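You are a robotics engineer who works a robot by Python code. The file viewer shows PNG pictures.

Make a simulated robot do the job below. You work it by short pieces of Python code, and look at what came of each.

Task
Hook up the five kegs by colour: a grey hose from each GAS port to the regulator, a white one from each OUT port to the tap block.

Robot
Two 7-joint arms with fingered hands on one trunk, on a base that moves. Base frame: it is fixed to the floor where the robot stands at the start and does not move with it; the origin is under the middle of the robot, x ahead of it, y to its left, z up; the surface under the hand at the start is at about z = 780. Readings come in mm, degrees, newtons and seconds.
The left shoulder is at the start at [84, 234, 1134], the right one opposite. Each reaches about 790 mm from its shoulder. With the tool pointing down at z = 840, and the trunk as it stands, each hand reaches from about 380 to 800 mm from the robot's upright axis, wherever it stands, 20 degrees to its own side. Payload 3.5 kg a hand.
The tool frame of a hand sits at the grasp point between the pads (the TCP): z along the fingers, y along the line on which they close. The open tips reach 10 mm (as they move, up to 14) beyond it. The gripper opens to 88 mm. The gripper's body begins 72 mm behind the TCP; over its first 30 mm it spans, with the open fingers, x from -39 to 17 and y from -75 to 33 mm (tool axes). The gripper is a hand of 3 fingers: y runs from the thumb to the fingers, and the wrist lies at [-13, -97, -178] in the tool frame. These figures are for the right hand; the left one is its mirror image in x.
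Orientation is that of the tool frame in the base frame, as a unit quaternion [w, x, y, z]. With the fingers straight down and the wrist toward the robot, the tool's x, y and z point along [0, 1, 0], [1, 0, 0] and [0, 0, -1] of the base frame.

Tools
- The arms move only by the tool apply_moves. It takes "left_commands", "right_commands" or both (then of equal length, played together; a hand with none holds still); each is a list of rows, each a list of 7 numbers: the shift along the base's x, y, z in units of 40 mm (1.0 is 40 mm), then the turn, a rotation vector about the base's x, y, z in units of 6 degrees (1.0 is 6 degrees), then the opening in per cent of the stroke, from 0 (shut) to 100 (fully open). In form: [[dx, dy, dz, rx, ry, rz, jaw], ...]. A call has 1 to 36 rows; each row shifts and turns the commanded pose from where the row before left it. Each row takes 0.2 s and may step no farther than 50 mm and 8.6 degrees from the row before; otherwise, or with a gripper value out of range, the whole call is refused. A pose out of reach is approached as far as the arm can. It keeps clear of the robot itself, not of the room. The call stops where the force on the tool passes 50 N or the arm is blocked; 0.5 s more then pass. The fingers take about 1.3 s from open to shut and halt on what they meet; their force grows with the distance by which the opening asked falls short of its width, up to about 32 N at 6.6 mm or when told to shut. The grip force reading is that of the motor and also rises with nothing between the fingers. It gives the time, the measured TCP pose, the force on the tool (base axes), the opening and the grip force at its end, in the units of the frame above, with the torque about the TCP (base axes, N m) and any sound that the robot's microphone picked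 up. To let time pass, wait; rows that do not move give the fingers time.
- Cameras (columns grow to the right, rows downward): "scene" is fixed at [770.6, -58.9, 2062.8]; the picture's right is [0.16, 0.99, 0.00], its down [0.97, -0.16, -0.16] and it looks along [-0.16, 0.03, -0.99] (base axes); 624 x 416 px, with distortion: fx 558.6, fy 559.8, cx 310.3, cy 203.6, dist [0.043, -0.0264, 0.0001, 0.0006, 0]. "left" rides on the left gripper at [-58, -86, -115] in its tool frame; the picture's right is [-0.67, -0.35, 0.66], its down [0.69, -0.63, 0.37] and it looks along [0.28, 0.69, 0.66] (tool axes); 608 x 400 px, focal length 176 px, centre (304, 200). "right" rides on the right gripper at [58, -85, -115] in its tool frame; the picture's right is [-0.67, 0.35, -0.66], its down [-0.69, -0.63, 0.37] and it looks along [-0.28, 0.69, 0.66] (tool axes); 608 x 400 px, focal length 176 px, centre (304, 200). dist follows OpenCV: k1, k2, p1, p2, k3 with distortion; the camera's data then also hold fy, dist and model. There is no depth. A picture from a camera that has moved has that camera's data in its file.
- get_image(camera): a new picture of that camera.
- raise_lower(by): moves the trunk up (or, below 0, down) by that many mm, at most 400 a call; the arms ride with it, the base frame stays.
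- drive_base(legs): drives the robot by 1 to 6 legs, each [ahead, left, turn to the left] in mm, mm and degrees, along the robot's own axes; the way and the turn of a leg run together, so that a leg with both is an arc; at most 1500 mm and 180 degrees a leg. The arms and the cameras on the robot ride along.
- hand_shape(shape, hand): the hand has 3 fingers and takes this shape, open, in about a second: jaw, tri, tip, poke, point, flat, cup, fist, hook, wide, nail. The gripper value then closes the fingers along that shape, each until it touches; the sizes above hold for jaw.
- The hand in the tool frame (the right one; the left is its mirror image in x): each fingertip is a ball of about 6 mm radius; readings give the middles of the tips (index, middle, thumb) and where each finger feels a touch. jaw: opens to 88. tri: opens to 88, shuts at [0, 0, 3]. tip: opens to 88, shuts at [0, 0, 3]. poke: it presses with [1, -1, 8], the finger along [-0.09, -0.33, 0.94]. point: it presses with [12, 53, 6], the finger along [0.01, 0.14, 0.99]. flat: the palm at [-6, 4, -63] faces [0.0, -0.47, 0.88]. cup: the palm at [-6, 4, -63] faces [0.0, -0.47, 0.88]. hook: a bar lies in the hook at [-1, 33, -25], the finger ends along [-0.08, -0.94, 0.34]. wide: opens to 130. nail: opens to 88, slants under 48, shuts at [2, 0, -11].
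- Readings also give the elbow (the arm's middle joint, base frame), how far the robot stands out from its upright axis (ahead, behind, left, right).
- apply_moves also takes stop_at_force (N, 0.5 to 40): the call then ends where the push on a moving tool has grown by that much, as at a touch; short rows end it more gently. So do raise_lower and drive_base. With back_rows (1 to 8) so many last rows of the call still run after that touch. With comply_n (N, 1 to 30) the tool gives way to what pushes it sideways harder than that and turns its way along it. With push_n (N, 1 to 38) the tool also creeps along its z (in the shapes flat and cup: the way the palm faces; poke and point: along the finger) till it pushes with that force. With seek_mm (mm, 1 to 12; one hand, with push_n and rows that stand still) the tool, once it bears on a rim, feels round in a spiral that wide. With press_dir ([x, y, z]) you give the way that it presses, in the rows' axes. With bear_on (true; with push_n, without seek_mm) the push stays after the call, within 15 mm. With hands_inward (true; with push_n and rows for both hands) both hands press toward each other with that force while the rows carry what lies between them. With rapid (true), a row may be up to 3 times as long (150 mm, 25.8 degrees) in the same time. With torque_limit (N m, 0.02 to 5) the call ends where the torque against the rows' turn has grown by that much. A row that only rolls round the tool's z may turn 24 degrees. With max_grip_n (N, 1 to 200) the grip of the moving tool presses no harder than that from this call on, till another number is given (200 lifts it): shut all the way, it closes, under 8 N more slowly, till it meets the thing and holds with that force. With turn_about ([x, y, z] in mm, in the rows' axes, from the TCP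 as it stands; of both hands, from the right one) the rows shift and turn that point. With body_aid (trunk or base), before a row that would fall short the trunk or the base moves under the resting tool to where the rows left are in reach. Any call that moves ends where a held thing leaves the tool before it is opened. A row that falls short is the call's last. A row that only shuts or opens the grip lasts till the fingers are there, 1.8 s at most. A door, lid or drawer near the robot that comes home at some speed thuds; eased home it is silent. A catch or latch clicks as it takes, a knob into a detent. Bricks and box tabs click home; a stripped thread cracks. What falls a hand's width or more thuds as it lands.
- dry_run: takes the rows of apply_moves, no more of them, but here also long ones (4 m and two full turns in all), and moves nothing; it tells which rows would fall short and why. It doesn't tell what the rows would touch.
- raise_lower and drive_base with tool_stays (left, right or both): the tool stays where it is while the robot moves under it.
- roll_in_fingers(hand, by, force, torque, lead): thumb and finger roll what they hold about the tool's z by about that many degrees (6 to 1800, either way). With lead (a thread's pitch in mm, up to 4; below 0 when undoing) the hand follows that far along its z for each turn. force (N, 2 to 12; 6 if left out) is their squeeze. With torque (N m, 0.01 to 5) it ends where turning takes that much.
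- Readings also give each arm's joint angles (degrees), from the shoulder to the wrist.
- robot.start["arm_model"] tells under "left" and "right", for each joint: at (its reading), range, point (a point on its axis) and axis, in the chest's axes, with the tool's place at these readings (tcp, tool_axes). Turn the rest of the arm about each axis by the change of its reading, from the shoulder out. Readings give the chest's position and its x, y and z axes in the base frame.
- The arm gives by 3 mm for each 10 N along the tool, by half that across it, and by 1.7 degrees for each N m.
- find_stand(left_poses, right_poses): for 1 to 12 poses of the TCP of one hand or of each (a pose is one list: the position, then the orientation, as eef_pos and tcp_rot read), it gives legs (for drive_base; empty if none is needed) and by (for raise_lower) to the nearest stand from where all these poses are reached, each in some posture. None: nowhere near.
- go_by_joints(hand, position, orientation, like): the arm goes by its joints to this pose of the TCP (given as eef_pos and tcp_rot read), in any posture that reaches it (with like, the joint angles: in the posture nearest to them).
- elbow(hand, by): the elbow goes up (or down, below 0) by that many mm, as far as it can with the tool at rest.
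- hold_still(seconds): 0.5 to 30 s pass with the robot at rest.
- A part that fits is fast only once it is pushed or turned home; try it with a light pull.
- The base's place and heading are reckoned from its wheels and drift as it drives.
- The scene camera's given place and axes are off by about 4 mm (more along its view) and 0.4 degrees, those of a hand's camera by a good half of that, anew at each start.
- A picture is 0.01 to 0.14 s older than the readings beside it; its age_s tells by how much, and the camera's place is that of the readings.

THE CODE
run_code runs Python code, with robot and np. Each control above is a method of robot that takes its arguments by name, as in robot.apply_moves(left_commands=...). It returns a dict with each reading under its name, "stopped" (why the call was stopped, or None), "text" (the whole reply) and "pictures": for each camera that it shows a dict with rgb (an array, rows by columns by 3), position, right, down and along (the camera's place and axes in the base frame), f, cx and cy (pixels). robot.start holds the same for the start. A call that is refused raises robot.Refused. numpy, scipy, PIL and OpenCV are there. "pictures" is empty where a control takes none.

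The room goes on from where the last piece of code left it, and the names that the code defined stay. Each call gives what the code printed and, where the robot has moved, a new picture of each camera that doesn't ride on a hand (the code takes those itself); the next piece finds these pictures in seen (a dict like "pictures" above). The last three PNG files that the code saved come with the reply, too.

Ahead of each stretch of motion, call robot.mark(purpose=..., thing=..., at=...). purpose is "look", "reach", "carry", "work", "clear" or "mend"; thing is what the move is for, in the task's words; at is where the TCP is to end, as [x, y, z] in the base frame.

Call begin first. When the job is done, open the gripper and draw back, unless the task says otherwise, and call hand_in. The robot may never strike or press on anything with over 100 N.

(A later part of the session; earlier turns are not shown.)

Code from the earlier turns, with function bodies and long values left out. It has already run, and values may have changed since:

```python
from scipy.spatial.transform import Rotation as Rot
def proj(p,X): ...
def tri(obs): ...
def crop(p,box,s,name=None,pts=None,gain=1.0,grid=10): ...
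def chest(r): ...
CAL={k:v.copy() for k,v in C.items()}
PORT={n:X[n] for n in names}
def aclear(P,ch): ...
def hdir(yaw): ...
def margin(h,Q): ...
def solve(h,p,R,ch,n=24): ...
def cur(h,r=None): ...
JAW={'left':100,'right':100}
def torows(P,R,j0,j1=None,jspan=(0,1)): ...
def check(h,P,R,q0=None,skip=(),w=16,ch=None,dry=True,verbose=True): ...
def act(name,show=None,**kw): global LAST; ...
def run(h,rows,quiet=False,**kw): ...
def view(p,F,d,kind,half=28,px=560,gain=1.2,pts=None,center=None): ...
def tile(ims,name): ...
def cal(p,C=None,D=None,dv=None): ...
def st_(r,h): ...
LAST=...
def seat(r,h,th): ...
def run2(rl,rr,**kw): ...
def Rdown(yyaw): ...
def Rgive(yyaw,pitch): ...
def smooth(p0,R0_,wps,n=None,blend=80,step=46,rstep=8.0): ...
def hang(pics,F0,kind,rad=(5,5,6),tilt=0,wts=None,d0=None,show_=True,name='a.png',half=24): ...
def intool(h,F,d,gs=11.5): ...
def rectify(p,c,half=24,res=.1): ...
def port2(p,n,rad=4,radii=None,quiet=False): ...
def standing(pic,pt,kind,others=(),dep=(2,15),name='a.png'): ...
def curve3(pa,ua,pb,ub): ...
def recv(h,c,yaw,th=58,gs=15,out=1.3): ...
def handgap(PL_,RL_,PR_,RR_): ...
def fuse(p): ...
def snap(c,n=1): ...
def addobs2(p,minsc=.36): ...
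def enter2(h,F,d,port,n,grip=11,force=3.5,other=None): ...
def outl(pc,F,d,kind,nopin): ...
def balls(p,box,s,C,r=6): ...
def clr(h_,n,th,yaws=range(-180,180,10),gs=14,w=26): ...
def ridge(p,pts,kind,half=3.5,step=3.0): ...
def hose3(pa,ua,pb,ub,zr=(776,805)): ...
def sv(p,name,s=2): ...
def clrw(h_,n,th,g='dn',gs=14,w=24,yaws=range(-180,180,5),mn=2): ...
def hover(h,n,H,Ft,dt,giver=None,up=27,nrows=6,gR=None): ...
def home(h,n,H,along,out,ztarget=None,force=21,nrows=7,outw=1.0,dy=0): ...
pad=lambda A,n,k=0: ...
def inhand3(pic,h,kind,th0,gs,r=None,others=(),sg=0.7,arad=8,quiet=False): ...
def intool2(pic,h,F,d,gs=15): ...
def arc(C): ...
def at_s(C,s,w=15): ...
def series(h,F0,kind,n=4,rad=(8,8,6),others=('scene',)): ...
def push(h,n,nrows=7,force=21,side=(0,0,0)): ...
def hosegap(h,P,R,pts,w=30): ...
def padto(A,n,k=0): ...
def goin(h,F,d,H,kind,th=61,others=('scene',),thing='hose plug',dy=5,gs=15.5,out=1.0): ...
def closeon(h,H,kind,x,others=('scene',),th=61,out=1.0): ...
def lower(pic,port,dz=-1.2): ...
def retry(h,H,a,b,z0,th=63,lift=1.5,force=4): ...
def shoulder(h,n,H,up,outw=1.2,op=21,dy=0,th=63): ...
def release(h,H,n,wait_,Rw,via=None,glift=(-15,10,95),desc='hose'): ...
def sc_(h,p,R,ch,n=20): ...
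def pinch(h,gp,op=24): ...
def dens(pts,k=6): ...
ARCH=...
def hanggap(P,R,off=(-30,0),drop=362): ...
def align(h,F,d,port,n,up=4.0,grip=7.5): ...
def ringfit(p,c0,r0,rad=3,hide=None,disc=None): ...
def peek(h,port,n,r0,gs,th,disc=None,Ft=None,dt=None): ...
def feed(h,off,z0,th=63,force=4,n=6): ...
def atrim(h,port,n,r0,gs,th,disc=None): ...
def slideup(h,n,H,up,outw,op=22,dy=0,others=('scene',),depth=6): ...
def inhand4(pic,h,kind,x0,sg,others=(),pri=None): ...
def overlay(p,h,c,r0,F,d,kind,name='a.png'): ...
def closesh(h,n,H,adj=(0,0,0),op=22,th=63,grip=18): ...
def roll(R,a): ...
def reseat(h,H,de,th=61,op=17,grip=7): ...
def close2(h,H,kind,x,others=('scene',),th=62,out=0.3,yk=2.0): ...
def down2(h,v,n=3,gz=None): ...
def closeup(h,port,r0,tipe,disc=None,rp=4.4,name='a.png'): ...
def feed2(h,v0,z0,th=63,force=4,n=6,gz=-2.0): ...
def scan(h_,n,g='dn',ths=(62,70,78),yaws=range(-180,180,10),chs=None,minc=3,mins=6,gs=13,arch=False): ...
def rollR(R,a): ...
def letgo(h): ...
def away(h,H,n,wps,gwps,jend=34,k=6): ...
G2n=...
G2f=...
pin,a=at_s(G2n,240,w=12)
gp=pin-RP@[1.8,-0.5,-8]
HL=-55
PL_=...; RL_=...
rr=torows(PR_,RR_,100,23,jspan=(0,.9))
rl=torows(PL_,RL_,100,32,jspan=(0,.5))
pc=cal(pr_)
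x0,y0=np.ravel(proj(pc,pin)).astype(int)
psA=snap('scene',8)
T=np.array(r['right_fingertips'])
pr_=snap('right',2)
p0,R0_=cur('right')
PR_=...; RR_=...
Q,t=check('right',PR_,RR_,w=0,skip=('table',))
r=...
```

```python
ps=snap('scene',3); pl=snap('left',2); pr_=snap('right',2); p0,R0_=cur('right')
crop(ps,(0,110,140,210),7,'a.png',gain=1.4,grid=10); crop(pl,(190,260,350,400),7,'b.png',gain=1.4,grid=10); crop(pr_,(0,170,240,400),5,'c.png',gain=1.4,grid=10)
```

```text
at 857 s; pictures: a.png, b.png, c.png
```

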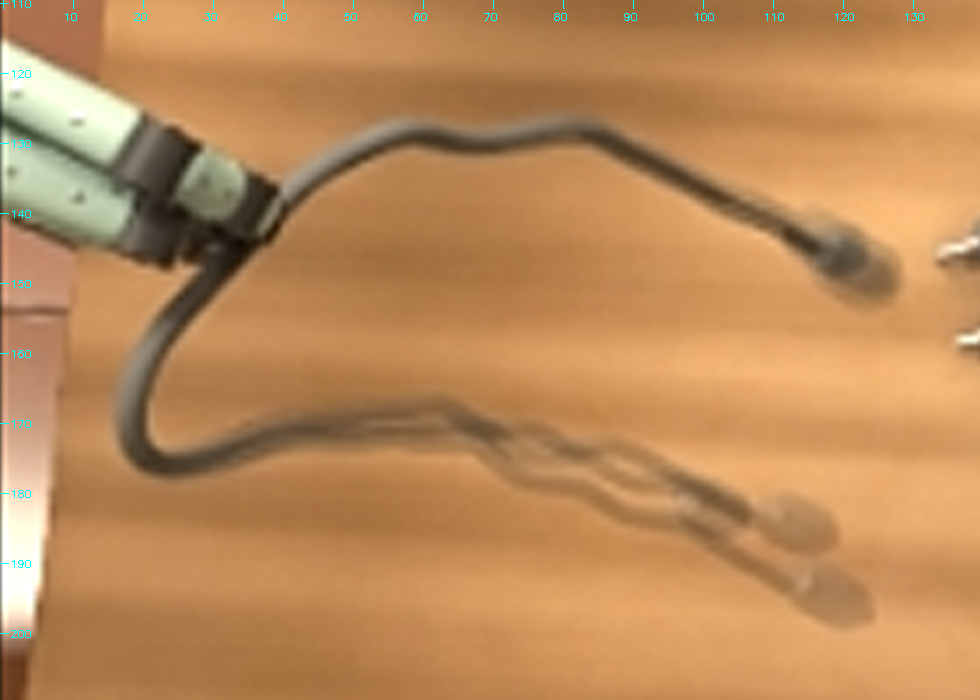

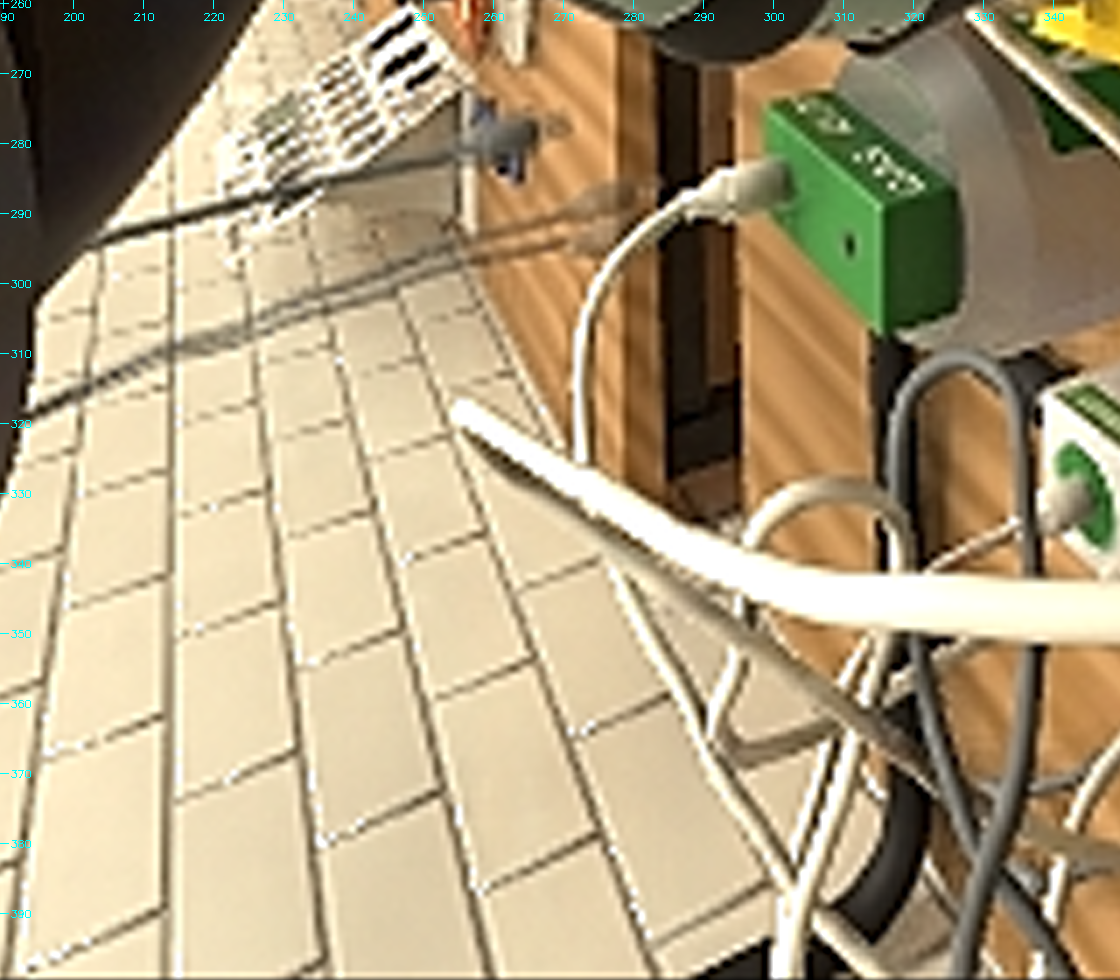

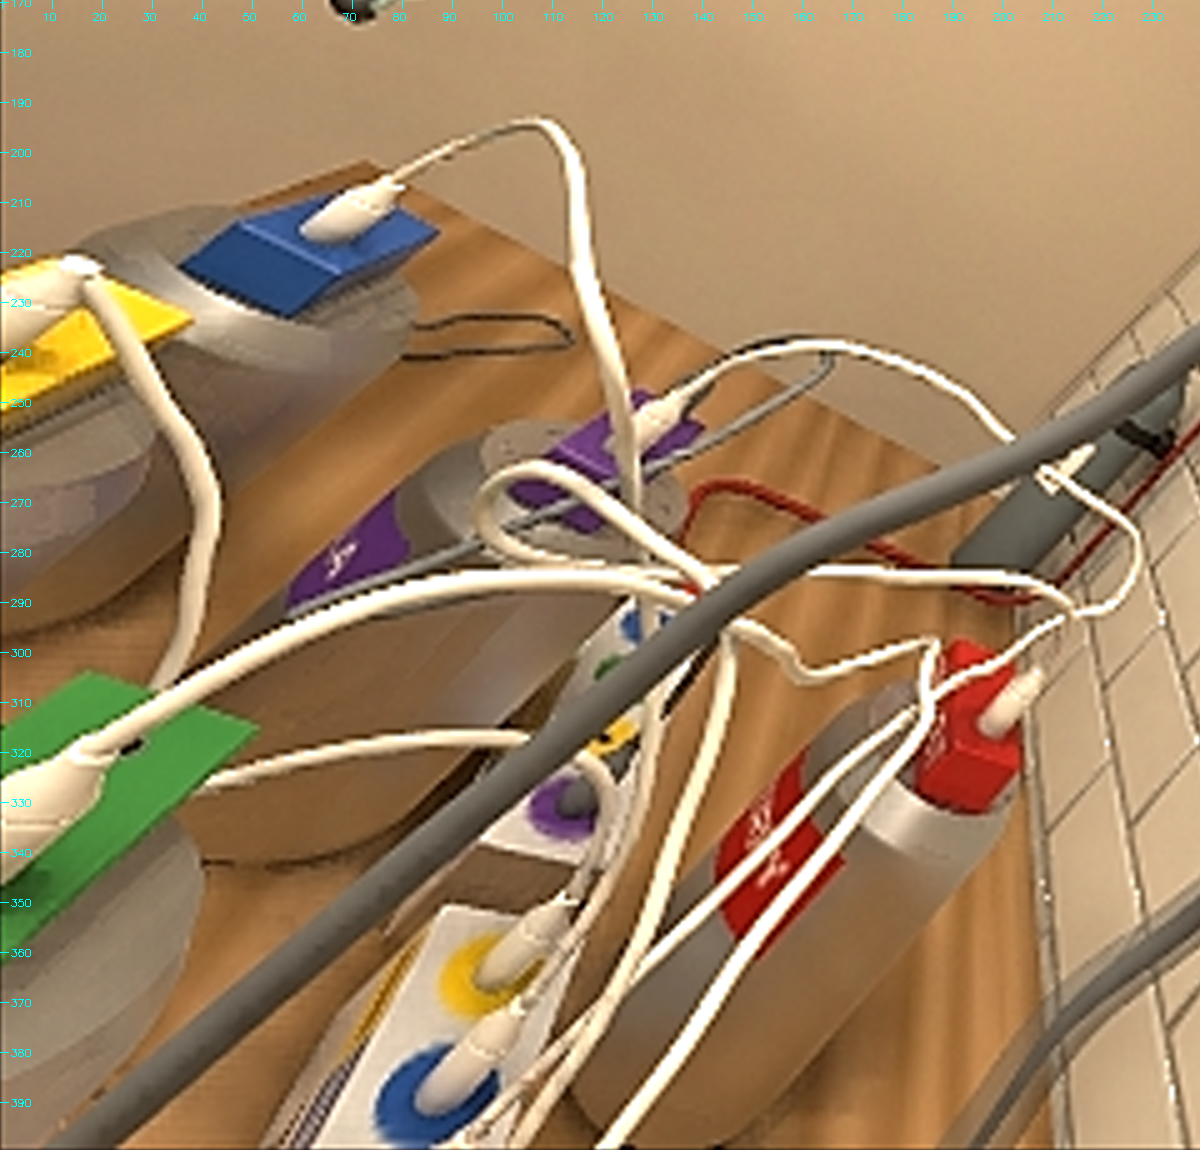

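```python
XS,e=tri([(pl,(266,278.3)),(ps,(123.5,149.5))]); print('short',XS,e,XS-p0, R0_[:,0])
XL,e=tri([(pl,(279,289.5)),(ps,(117,190.5))]); print('long',XL,e,XL-p0)
W1s=[(372,102),(371,99),(360,99),(350,101),(335,107),(320,111),(300,116),(285,121),(272,124),(258,123),(250,127),(246,136),(250,147),(258,159),(266,171),(268,185),(268,205),(266,232)]
W1r=[(80,205),(92,198),(104,194),(111,197),(114,206),(116,220),(120,236),(125,254),(126,270),(128,285),(130,305),(128,325),(120,345),(107,366)]
print(curve3(psA,W1s,pr_,W1r).round())
W5s=[(341,175),(335,179),(330,190),(324,208),(319,228),(316,245),(315,265),(316,285),(314,298),(309,301),(303,293),(296,281),(288,272),(281,262),(270,253),(258,243),(245,235)]
W5r=[(138,247),(150,241),(165,238.5),(180,242),(192,248),(201,256),(212,265),(222,272),(227,280),(224,289),(215,293),(205,298),(190,306),(175,318),(150,342),(128,365)]
print(curve3(psA,W5s,pr_,W5r).round())
W4s=[(208,142),(214,150),(222,167),(232,184),(243,198),(253,212),(265,223),(277,233),(286,242),(284,248),(275,247),(262,243),(245,241),(228,237),(215,231),(204,231)]
W4r=[(22,318),(45,304),(70,291),(95,285),(120,285),(138,289),(150,295),(161,305),(172,302),(185,298),(185,310),(175,326),(155,355),(130,387)]
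print(curve3(psA,W4s,pr_,W4r).round())
W3s=[(222,232),(224,221),(233,207),(241,198),(247,183),(255,172),(260,160),(265,152),(269,156),(268,168),(265,185),(264,205),(266,225),(271,245),(277,262),(283,276),(290,284)]
W3r=[(110,392),(125,368),(135,340),(144,315),(146,298),(140,284),(125,274),(112,264),(103,263),(96,270),(100,279),(115,283),(150,283),(180,284),(203,285),(212,290)]
print(curve3(psA,W3s,pr_,W3r).round())
```

```text
short [ 436.2 -369.7 1013.7] [array([0.4, 0.8]), array([-0.6, -1.4])] [ -54.2   31.5 -266. ] [-0.9  0.4  0. ]
long [ 492.8 -411.3  958.7] [array([1.5, 3.1]), array([-2.7, -4.8])] [   2.4  -10.1 -321. ]
[[ 415.  124. 1015.    0.]
 [ 419.  118. 1043.    1.]
 [ 427.  114. 1065.    1.]
 [ 435.   61. 1084.    0.]
 [ 445.    4. 1090.    0.]
 [ 454.  -65. 1094.    0.]
 [ 466. -120. 1096.    0.]
 [ 494. -116. 1069.    0.]
 [ 521. -101. 1036.    0.]
 [ 544. -101. 1010.    0.]
 [ 573. -108.  979.    0.]
 [ 597. -116.  946.    0.]
 [ 612. -121.  910.    0.]
 [ 619. -128.  874.    1.]]
[[ 550.   40. 1016.    1.]
 [ 557.   35. 1043.    0.]
 [ 573.   19. 1070.    0.]
 [ 601.    2. 1085.    0.]
 [ 631.  -12. 1090.    0.]
 [ 661.  -25. 1086.    0.]
 [ 700.  -36. 1082.    0.]
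 [ 688. -107. 1105.    0.]
 [ 751.  -70. 1075.    0.]
 [ 774.  -60. 1044.    1.]
 [ 749.  -71. 1031.    0.]
 [ 756.  -45.  995.    0.]
 [ 738.  -40.  960.    0.]
 [ 661. -129.  986.    0.]
 [ 646. -140.  938.    0.]
 [ 645. -141.  889.    0.]]
[[ 444. -202. 1010.    0.]
 [ 449. -201. 1028.    0.]
 [ 458. -196. 1046.    0.]
 [ 476. -188. 1054.    0.]
 [ 503. -179. 1057.    0.]
 [ 533. -168. 1051.    0.]
 [ 566. -151. 1035.    0.]
 [ 621. -113.  996.    0.]
 [ 654.  -87.  990.    0.]
 [ 669.  -94. 1011.    0.]
 [ 648. -152. 1024.    0.]
 [ 637. -177. 1007.    0.]
 [ 613. -220.  989.    0.]
 [ 606. -235.  952.    0.]]
[[ 675. -117.  805.    0.]
 [ 661. -118.  859.    0.]
 [ 585. -188.  982.    0.]
 [ 575. -170. 1012.    0.]
 [ 563. -153. 1029.    0.]
 [ 543. -138. 1041.    0.]
 [ 519. -118. 1038.    0.]
 [ 496. -102. 1039.    0.]
 [ 486.  -96. 1032.    0.]
 [ 486.  -99. 1020.    0.]
 [ 498. -110. 1014.    0.]
 [ 517. -120. 1020.    0.]
 [ 569. -110. 1031.    0.]
 [ 619. -114. 1049.    0.]
 [ 616. -183. 1099.    0.]
 [ 708. -102. 1053.    0.]]
at 857 s; pictures: none, as the robot has not moved
```

```python
ARCH['W1']=dens([(415,128,993),(415,124,1015),(419,118,1043),(425,100,1070),(435,61,1084),(445,4,1090),(454,-65,1094),(466,-120,1096),(494,-116,1069),(521,-101,1036),(573,-108,979),(612,-121,910),(619,-128,874)])
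ARCH['W5']=dens([(550,40,1000),(557,35,1043),(573,19,1070),(601,2,1085),(631,-12,1090),(661,-25,1086),(700,-36,1082),(745,-43,1078),(775,-58,1060),(749,-71,1031),(705,-103,1005),(661,-129,970),(635,-152,910),(614,-172,865)])
ARCH['W4']=dens([(444,-202,1010),(458,-196,1046),(503,-179,1057),(566,-151,1035),(621,-113,996),(654,-87,990),(669,-94,1011),(648,-152,1024),(613,-220,989),(600,-255,920),(596,-265,870)])
ARCH['W3']=dens([(604,-220,870),(592,-215,930),(585,-188,982),(563,-153,1029),(519,-118,1038),(486,-96,1030),(498,-110,1014),(569,-110,1031),(619,-114,1049),(708,-102,1053),(735,-93,1030),(738,-91,1005)])
ch=chest(LAST); Ry=PORT['Ry']
for psi in (0,-20,-35,-50,-65,-85):
    g=Ry-63*hdir(psi+90)+[0,0,266+25]; o=[]
    for pit in (0,20,40,60,80):
        s=solve('right',g,Rgive(psi,pit),ch,30); o.append(None if s is None else (int(s[1][0]),int(margin('right',s[0][:1])[0]),int(aclear(s[2][:1],ch)[0]),int(s[0][0][3])))
    print(psi,g.round(),o)
```

```text
0 [ 654.  -18. 1121.] [(30, 36, 71, 53), (30, 42, 70, 80), (30, 31, 107, 98), (27, 27, 85, 107), (19, 22, 39, 109)]
-20 [ 632.  -14. 1121.] [(29, 29, 71, 53), (19, 19, 51, 75), (30, 30, 85, 90), (20, 20, 52, 98), (16, 16, 37, 101)]
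-35 [ 618.   -7. 1121.] [(18, 18, 61, 48), (22, 22, 65, 66), (17, 17, 63, 78), (8, 8, 52, 85), (-20, 22, -40, 88)]
-50 [ 606.    5. 1121.] [(17, 17, 41, 35), (15, 15, 42, 49), (9, 9, 33, 59), (6, 6, 21, 67), (2, 4, 5, 71)]
-65 [ 597.   18. 1121.] [None, None, (-2, 5, -4, 22), (-3, 4, -7, 36), (-18, 4, -37, 46)]
-85 [ 591.   40. 1121.] [None, None, None, None, None]
at 857 s; pictures: none, as the robot has not moved
```

```python
def Rg3(psi,pit,up=0): return Rot.from_rotvec(hdir(psi)*np.radians(up)).as_matrix()@Rgive(psi,pit)
print(Rg3(110,60,25)[:,0].round(2)); yG=PORT['yG']
for psi in (95,110,120):
    print(psi,[(pit,up,sc_('right',yG+[0,0,45+335],Rg3(psi,pit,up),ch)) for pit in (50,70,85) for up in (0,25)])
p0,R0_=cur('right'); gE=yG+[8,0,52+333]
w=[(np.array([430,-300,1375.]),Rg3(85,65,8)),(np.array([392,-170,1395.]),Rg3(100,70,18)),(np.array([390,5,1395.]),Rg3(108,70,24)),(gE,Rg3(108,70,24))]
PR_,RR_=smooth(p0,R0_,w,blend=50,step=32,rstep=6); Q,t=check('right',PR_,RR_,w=0); print(hanggap(PR_,RR_,off=(0,0),drop=350))
pl_,Rl_=cur('left'); print('hands',handgap(padto([pl_],len(PR_)-1),padto([Rl_],len(PR_)-1),PR_,RR_).min())
for nm,pp in (('wait',(pl_,Rl_)),('recv',recv('left',yG+[0,0,45],HL,th=62)),('ins',recv('left',yG+[0,0,0],HL,th=62))):
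    S=gE+80*hdir(198)-[0,0,245]-([0,0,50] if nm=='ins' else [0,0,0]); print(nm,hosegap('left',[pp[0]],[pp[1]],[S-[0,0,15],S+[0,0,150]],30))
```

```text
[-0.8 -0.3  0.4]
95 [(50, 0, '29/j4=83'), (50, 25, '19/j4=83'), (70, 0, '30/j4=100'), (70, 25, '30/j4=102'), (85, 0, '30/j4=109'), (85, 25, '29/j4=115')]
110 [(50, 0, '30/j4=72'), (50, 25, '26/j4=71'), (70, 0, '30/j4=89'), (70, 25, '30/j4=93'), (85, 0, '30/j4=99'), (85, 25, '30/j4=107')]
120 [(50, 0, '27/j4=63'), (50, 25, '25/j4=61'), (70, 0, '30/j4=81'), (70, 25, '30/j4=85'), (85, 0, '30/j4=92'), (85, 25, '30/j4=100')]
rows 24 hand clear (257.3, 'pluggO', [-13.0, -97.0, -178.0]) at 24 | sim err 0 margin 11 arm clear 128@19 minJ6 38 end [124.  59. -41.  91. -26.  38. 161.] elbow [ 380. -367. 1129.]
  dry: every row is in reach
[145 146 149 155 150 138 125 110  95  81  57  39  36  50  72  72  61  37  22  22  32  36  38  36  35]
hands 154.89639443038652
wait [57]
recv [24]
ins [24]
at 861 s; pictures: scene
```

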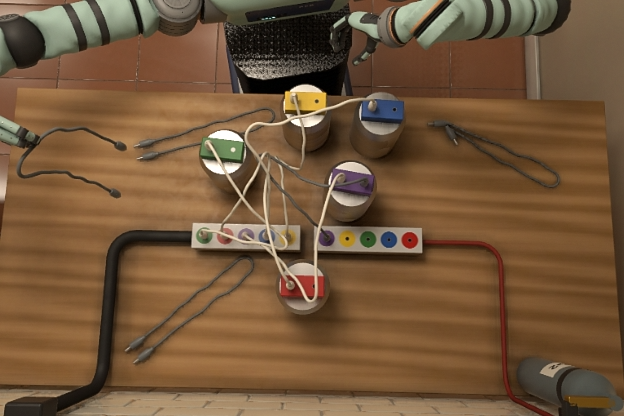

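```python
w=[(np.array([425,-300,1380.]),Rg3(85,65,8)),(np.array([388,-170,1405.]),Rg3(100,70,18)),(np.array([390,15,1405.]),Rg3(106,72,24)),(gE,Rg3(106,72,24))]
PR_,RR_=smooth(p0,R0_,w,blend=40,step=28,rstep=6); Q,t=check('right',PR_,RR_,w=0)
if 'every row' in t:
    robot.mark(purpose='carry',thing='grey hose to the yellow keg GAS port',at=[float(v) for v in gE])
    r=run('right',torows(PR_,RR_,0),quiet=True); st_(r,'right'); print(r['right_fingertips'],r['right_joint angles'])
    r=act('hold_still',seconds=6); sv(snap('left'),'a.png')
```

```text
rows 27 hand clear (250.7, 'pluggO', [-13.0, -97.0, -178.0]) at 27 | sim err 0 margin 7 arm clear 129@22 minJ6 32 end [123.  60. -41.  94. -26.  32. 164.] elbow [ 377. -374. 1126.]
  dry: every row is in reach
t 870.7 None pos [389.8, 21.5, 1357.0] F [0.0, 0.3, -1.0] w 0.1 gf 11.6 touch None 
[[3.6, 4.4, -8.4], [-6.7, -2.4, -49.2], [2.1, -9.5, -11.5]] [126.4, 62.9, -46.0, 94.7, -17.4, 31.2, 158.1]
at 877 s; pictures: scene, a.png
```

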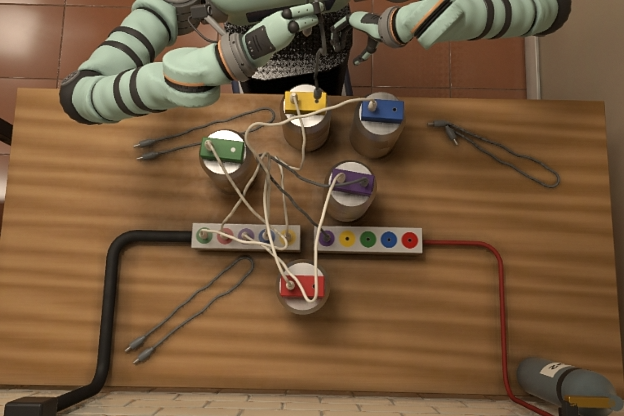

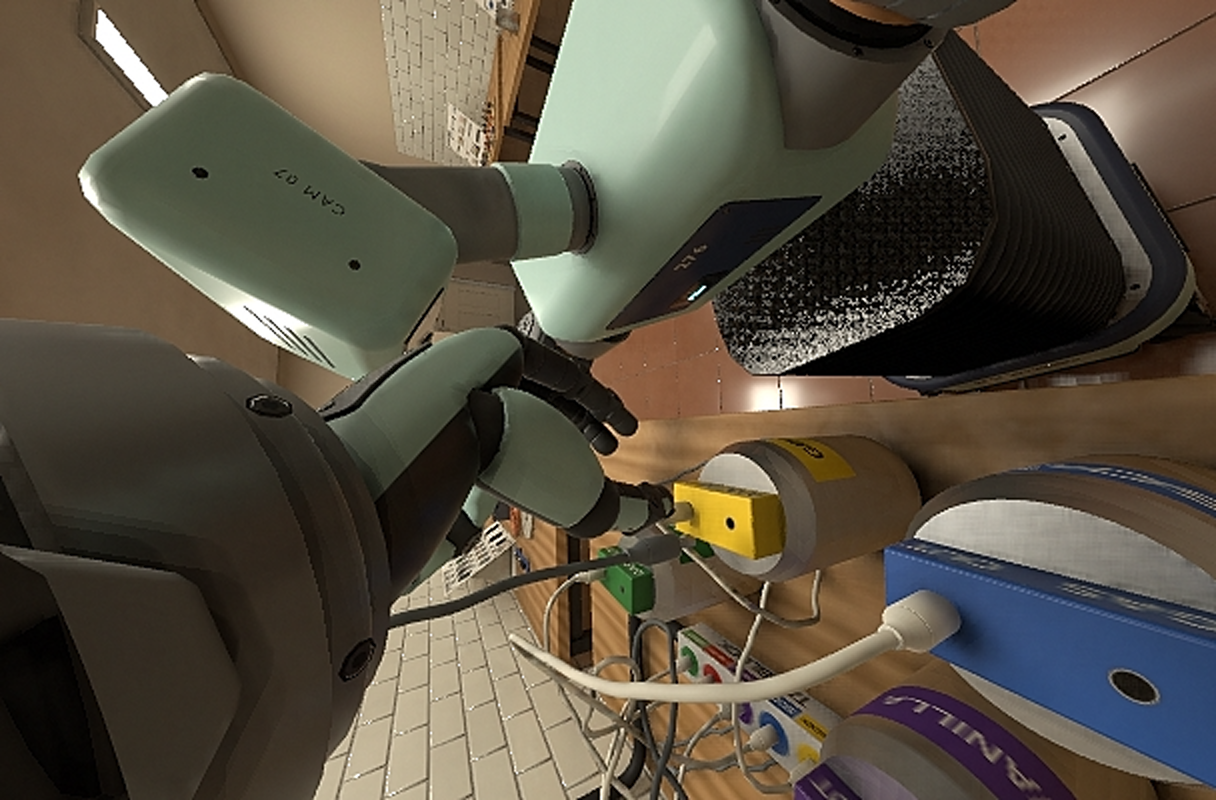

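```python
h='left'; H=HL; ps=snap('scene'); pl=snap('left'); pr_=snap('right')
X,e=tri([(pl,(340,273.5)),(ps,(317.5,97))]); print(X,e)
Fm,pics=series(h,X,'G',n=5,rad=(8,8,6)); print(Fm-yG); sv(pr_,'b.png'); crop(ps,(270,0,390,120),7,'c.png',gain=1.8,grid=10)
```

```text
[ 392.1   16.7 1010.6] [array([1. , 1.5]), array([-0.6, -0.9])]
front [ 382.5   11.7 1025.6] d [0.0, 0.0, -1.0] scores [0.38, 0.57]
front [ 379.    12.3 1013.5] d [0.0, 0.0, -1.0] scores [0.27, 0.58]
front [ 382.5   11.7 1025.4] d [0.0, 0.0, -1.0] scores [0.37, 0.57]
front [ 382.9   11.6 1024. ] d [0.0, 0.0, -1.0] scores [0.35, 0.57]
front [ 382.4   11.7 1025.3] d [0.0, 0.0, -1.0] scores [0.37, 0.57]
mean [ 381.9   11.8 1022.8] spread [ 3.8  0.7 12.1]
[-0.5 -8.6 48.8]
at 879 s; pictures: a.png, b.png, c.png
```

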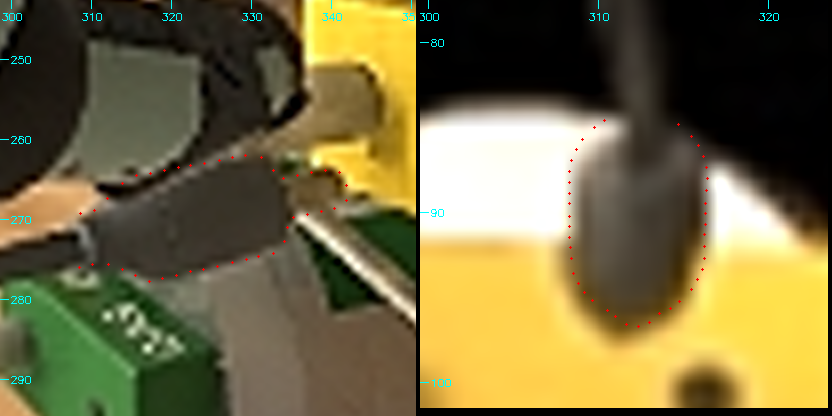

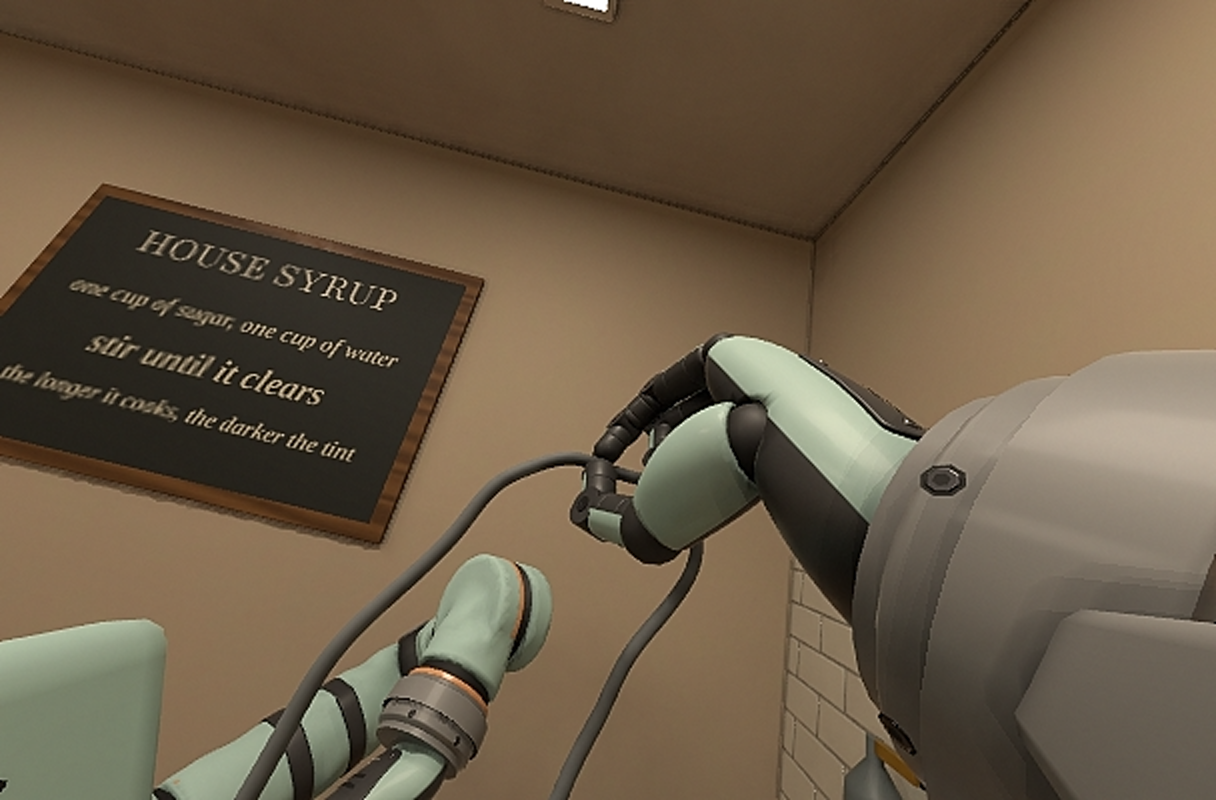

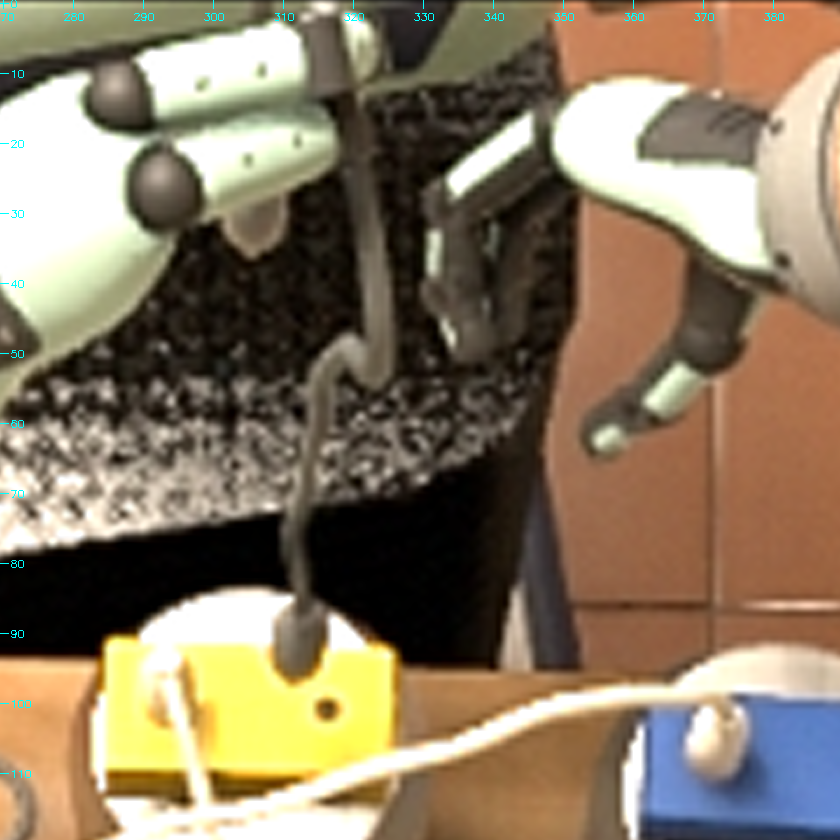

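```python
Fm=np.array([382.5,11.7,1025.4])
F2,d2=goin(h,Fm,np.array([0,0,-1.]),H,'G',th=62,thing='plug of the grey hose for the yellow keg',out=0.6,dy=3.5)
p=snap(h,2); crop(p,(273,205,363,275),10,'b.png',gain=2.0,grid=5)
```

```text
rows 8 hand clear (36.3, 'plugyO', [10.0, 36.0, -17.0]) at 8 | sim err 0 margin 24 arm clear 124@7 minJ6 81 end [117.  65. -53. 115. -64.  81.  87.] elbow [ 375.  393. 1101.]
  dry: every row is in reach
t 881.3 None pos [387.2, 13.8, 1043.0] F [-0.7, -0.2, -0.4] w 27.1 gf 0.0 touch None 
[ 3.  -1.6 -0.5]
front [ 387.7   16.8 1023.7] d [-0.0, -0.01, -1.0] scores [0.47, 0.46]
plug in tool: along 15.2 out -2.4 y 4.1 theta 62.2
plug in tool: along 16.9 out -3.7 y -3.3 theta 62.8
use [16.3 -3.3 -0.8]
at 882 s; pictures: scene, a.png, b.png
```

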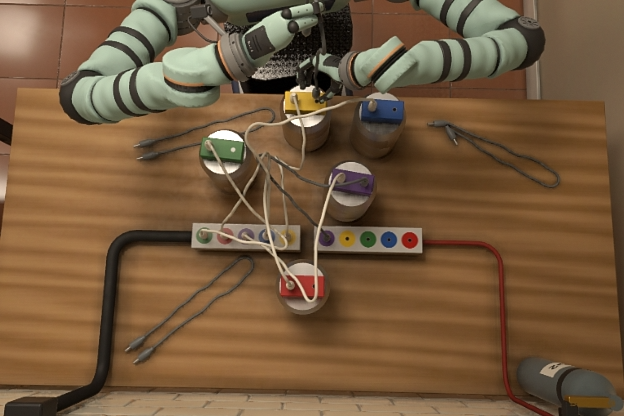

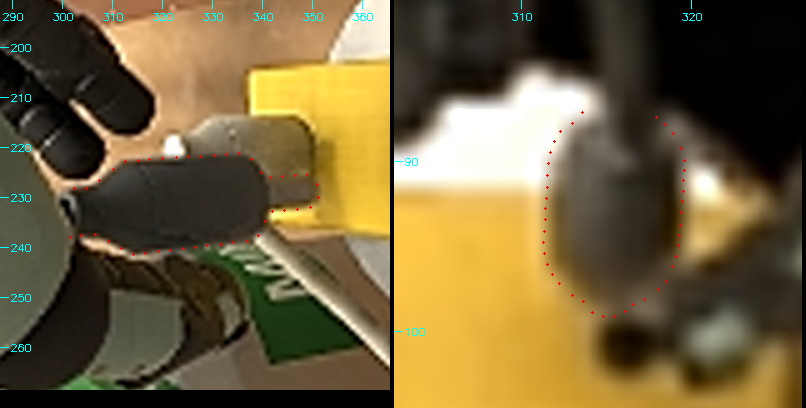

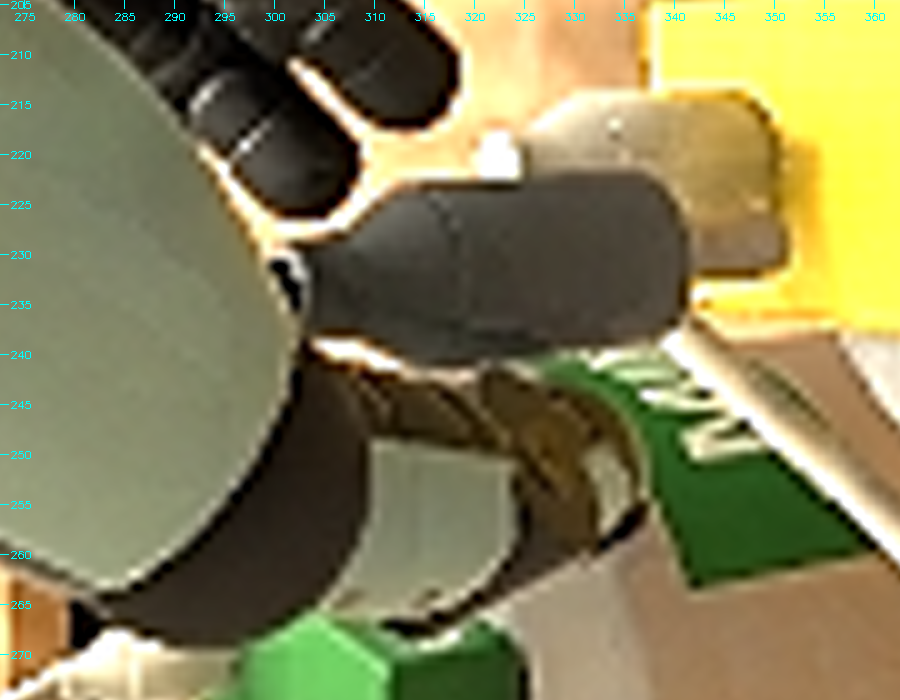

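```python
r=act('hold_still',seconds=1.5); print(r['right_eef_pos'],r['left_eef_pos'],r['chest position'])
xs=[]
for i in range(4):
    pics=[snap(h),snap('scene')]; F2,d2=hang(pics,np.array([385,14.5,1024.5]),'G',rad=(5,5,3),tilt=3,wts=[1,.6]); xs.append(intool2(pics[0],h,F2,d2,15))
print(np.mean(xs,0).round(1)); crop(pics[0],(273,205,363,275),10,'b.png',gain=2.0,grid=5); print(CAL)
```

```text
[391.5, 21.4, 1358.0] [384.7, 15.4, 1043.4] [77.8, -0.9, 996.7]
front [ 383.8   13.3 1023.7] d [-0.02, -0.01, -1.0] scores [0.45, 0.53]
plug in tool: along 17.1 out -0.8 y 1.4 theta 61.5
front [ 383.8   13.3 1023.7] d [-0.02, -0.01, -1.0] scores [0.45, 0.54]
plug in tool: along 17.1 out -0.8 y 1.5 theta 61.5
front [ 383.9   12.9 1023.5] d [-0.03, -0.04, -1.0] scores [0.42, 0.54]
plug in tool: along 17.3 out -0.9 y 1.3 theta 63.1
front [ 383.8   13.2 1023.5] d [-0.02, -0.02, -1.0] scores [0.45, 0.54]
plug in tool: along 17.3 out -0.8 y 1.5 theta 62.0
[17.2 -0.8  1.4]
{'scene': array([-0.9, -1. ,  4.7, -0.3, -0.2, -0. ]), 'left': array([-2.6,  1.5,  0.6, -0. ,  0.1, -0. ]), 'right': array([-1.4, -1.1, -0.5, -0. ,  0.1, -0. ])}
at 883 s; pictures: scene, a.png, b.png
```

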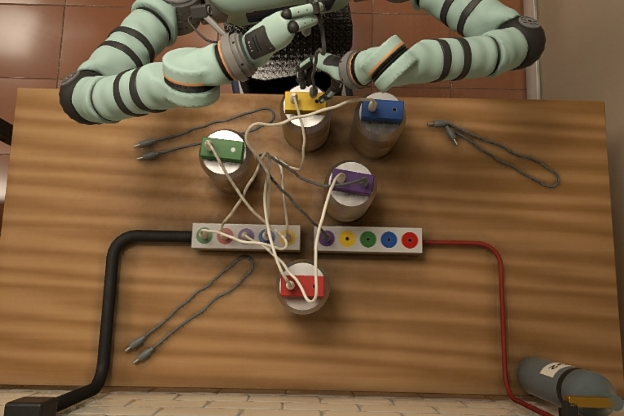

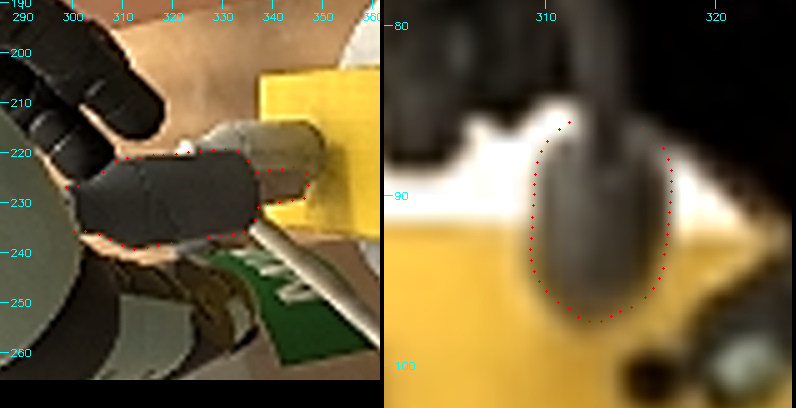

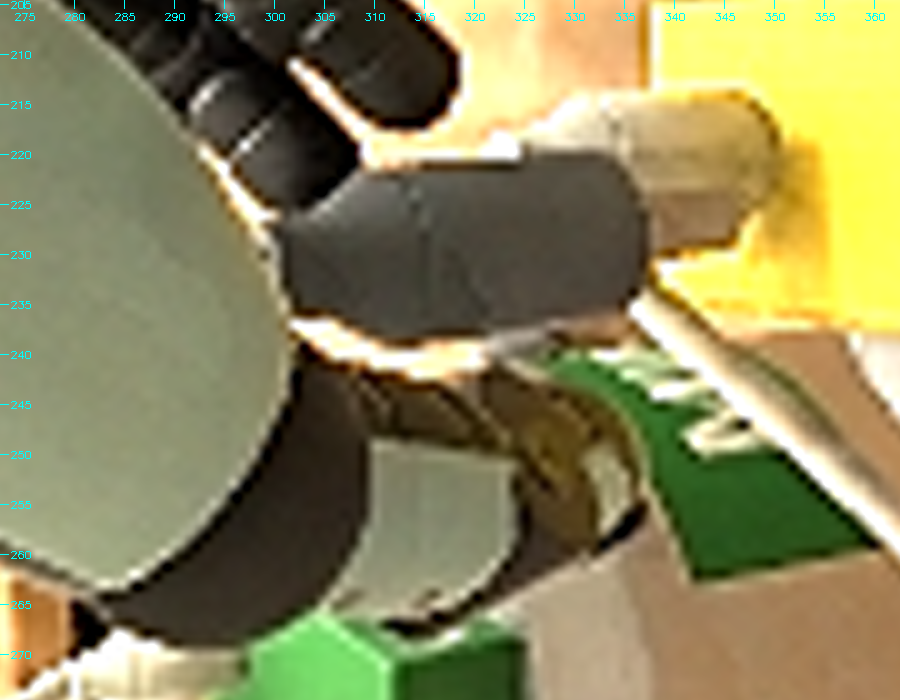

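```python
F,d,Ft,dt=close2(h,H,'G',np.mean(xs,0),out=-0.2,yk=2.0)
```

```text
t 886.3 None pos [386.5, 15.7, 1041.7] F [0.2, -1.4, -0.4] w 12.2 gf 6.9 touch [[-4.7, 9.0, 3.9], None, [-0.7, -4.8, 2.8]] 
touch [[-4.7, 9.0, 3.9], None, [-0.7, -4.8, 2.8]] tips [[3.3, 12.7], [-8.6, 10.6], [-1.3, -10.4]]
in hand: along 17.2 out 0.7 y 0.2 theta 56.8 side -2.4 score 0.458 | tip [ 386.8   16.8 1006.9] tilt 5.7
at 887 s; pictures: scene, a.png
```

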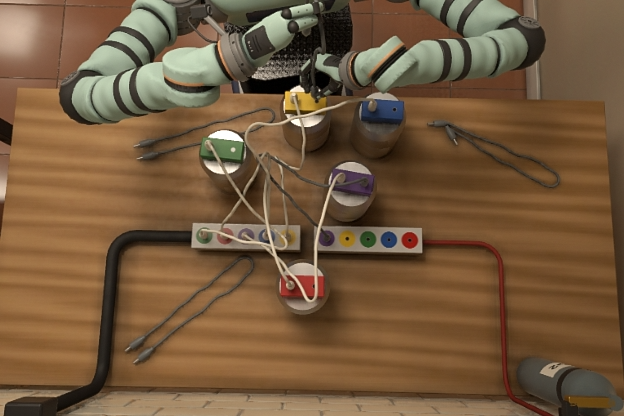

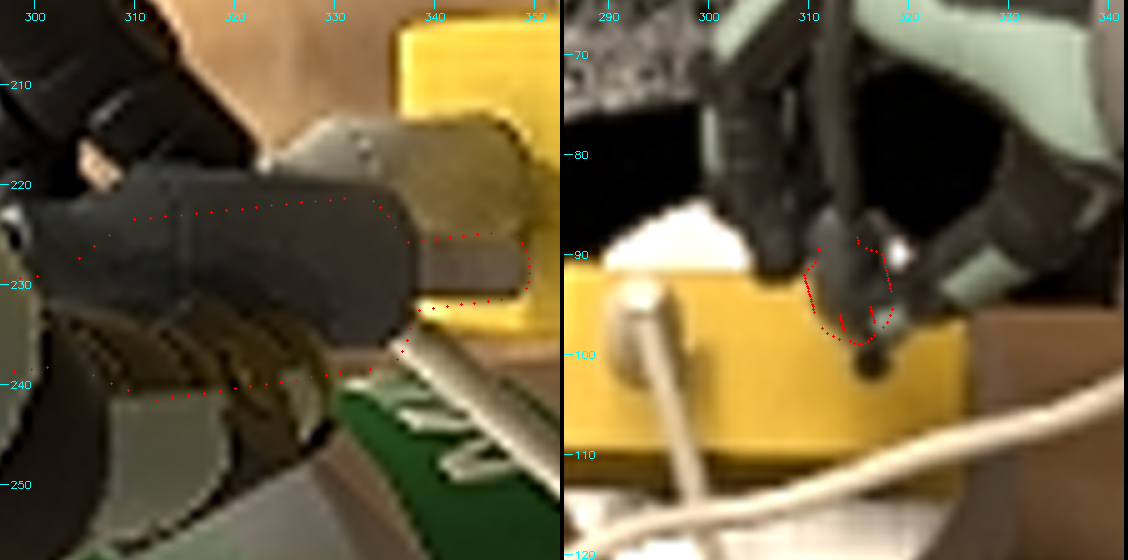

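```python
robot.mark(purpose='mend',thing='grip on the grey plug over the yellow keg',at=[float(v) for v in cur(h)[0]-3*hdir(H)])
s_=reseat(h,H,-3.2,th=62,op=19)
p=snap(h,3); ps=snap('scene',2); crop(p,(273,205,363,275),10,'c.png',gain=2.5,grid=5)
if s_ is not None: F,d,Ft,dt=inhand4(p,h,'G',[17,-s_[0]-1.6,s_[1]+.4,63,0],[1.3,2,1.5,6,5],others=[ps]); tile([view(q,F,d,'G') for q in (p,ps)],'a.png')
```

```text
opened to 18.0
t 888.7 None pos [384.2, 16.9, 1042.2] F [0.3, -0.8, -0.1] w 7.1 gf 3.6 touch [[-4.7, 6.5, 4.6], [5.1, 4.4, 1.9], [-0.7, -7.6, 2.8]] 
t 888.7 gf 3.6 w 7.1 centre [-0.5 -0.4] ridges -7.0 0.5 tips y [ 11.5   7.1 -12.9]
in hand: along 16.6 out -1.4 y -1.1 theta 68.5 side -6.9 score 0.430 | tip [ 389.7   16.5 1007.8] tilt 9.6
at 889 s; pictures: scene, b.png, c.png, a.png
```

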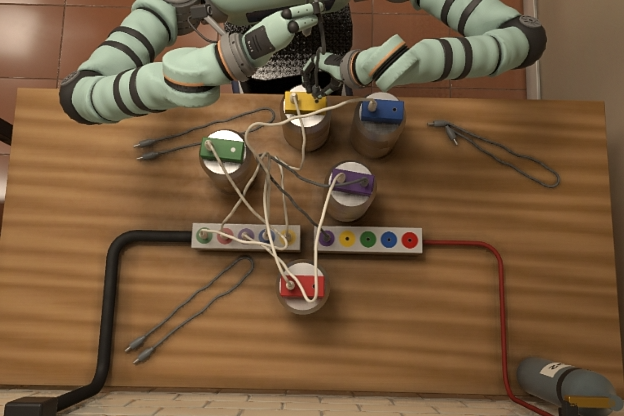

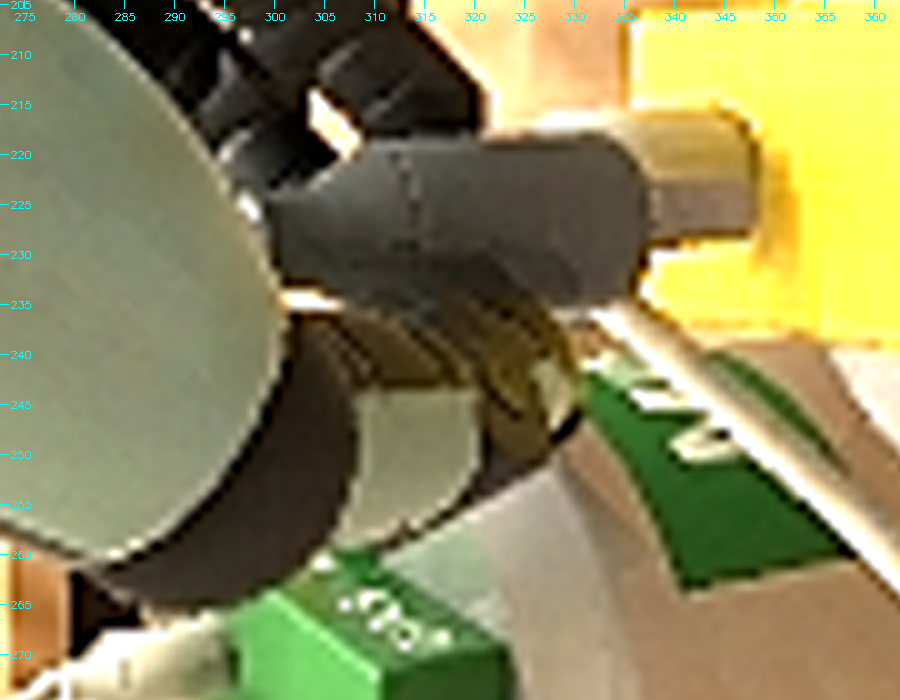

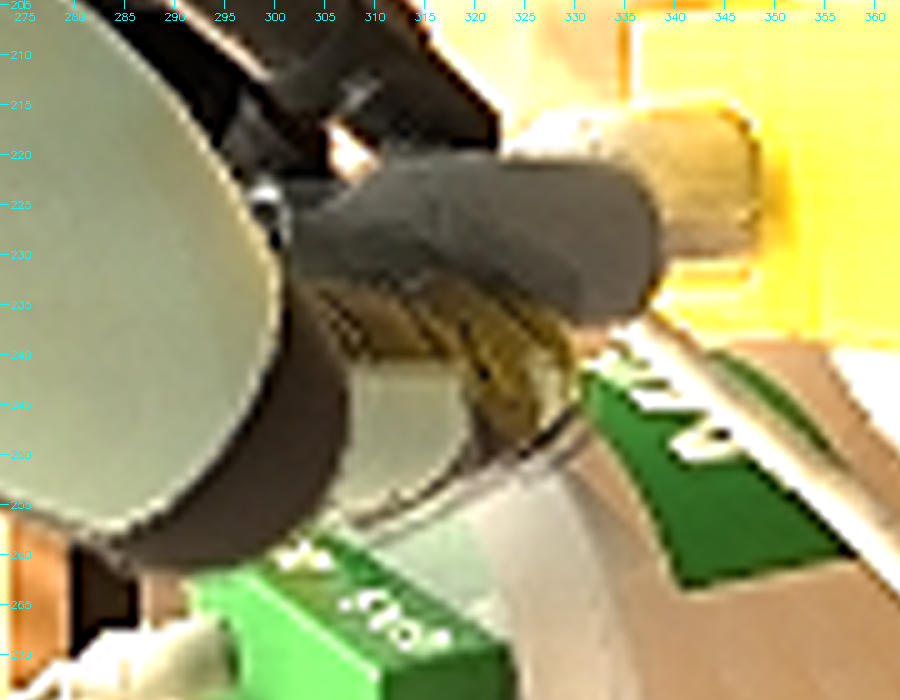

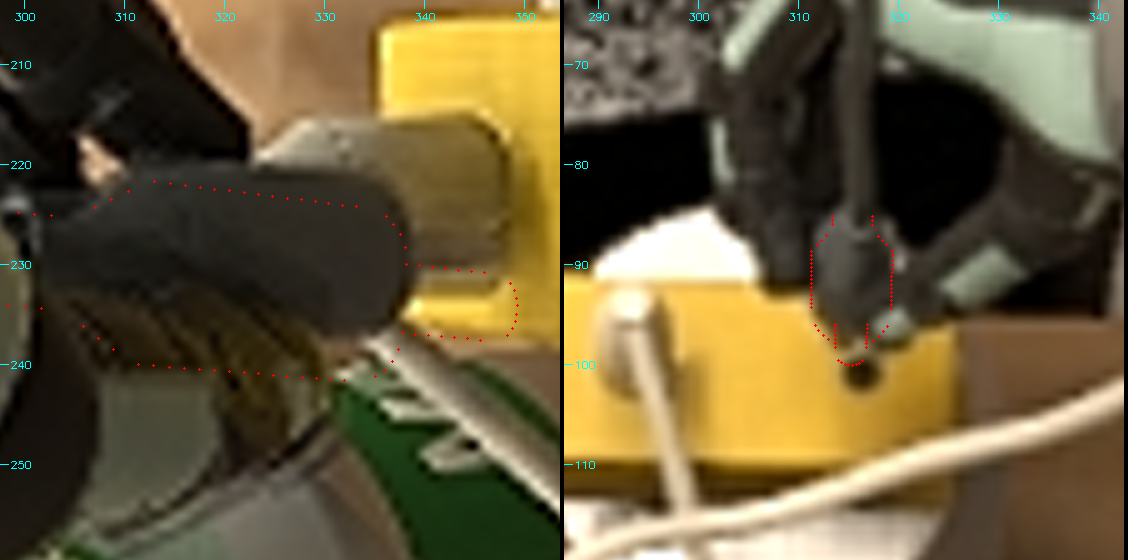

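```python
r=act('hold_still',seconds=0.5); st_(r,h); s_=seat(r,h,62)
p=snap(h,5); pc=cal(p); T=p['tp']+np.array(r['left_fingertips'])@p['tR'].T; C=p['tp']+np.array([c for c in r['left_touch'] if c])@p['tR'].T
def circ(pc,X,rad):
    v=X-pc['position']; v/=np.linalg.norm(v); e1=np.cross(v,[0,0,1]); e1/=np.linalg.norm(e1); e2=np.cross(v,e1); a=np.arange(12)*np.pi/6; return X+rad*(np.cos(a)[:,None]*e1+np.sin(a)[:,None]*e2)
crop(p,(290,205,355,260),15,'a.png',gain=2.5,grid=5,pts=proj(pc,np.concatenate([circ(pc,X,6) for X in T]+[C])))
crop(p,(290,205,355,260),15,'b.png',gain=2.5,grid=5,pts=proj(p,np.concatenate([circ(pc,X,6) for X in T]+[C])))
```

```text
t 889.6 None pos [384.2, 16.9, 1042.2] F [0.0, 0.4, 0.7] w 5.4 gf 6.0 touch [[-3.6, 7.1, 3.8], [5.5, 5.7, 0.8], [-0.8, -7.5, 2.5]] 
t 889.6 gf 6.0 w 5.4 centre [-0.2 -0.1] ridges -6.6 0.4 tips y [ 10.4   6.7 -10.9]
at 890 s; pictures: scene, a.png, b.png
```

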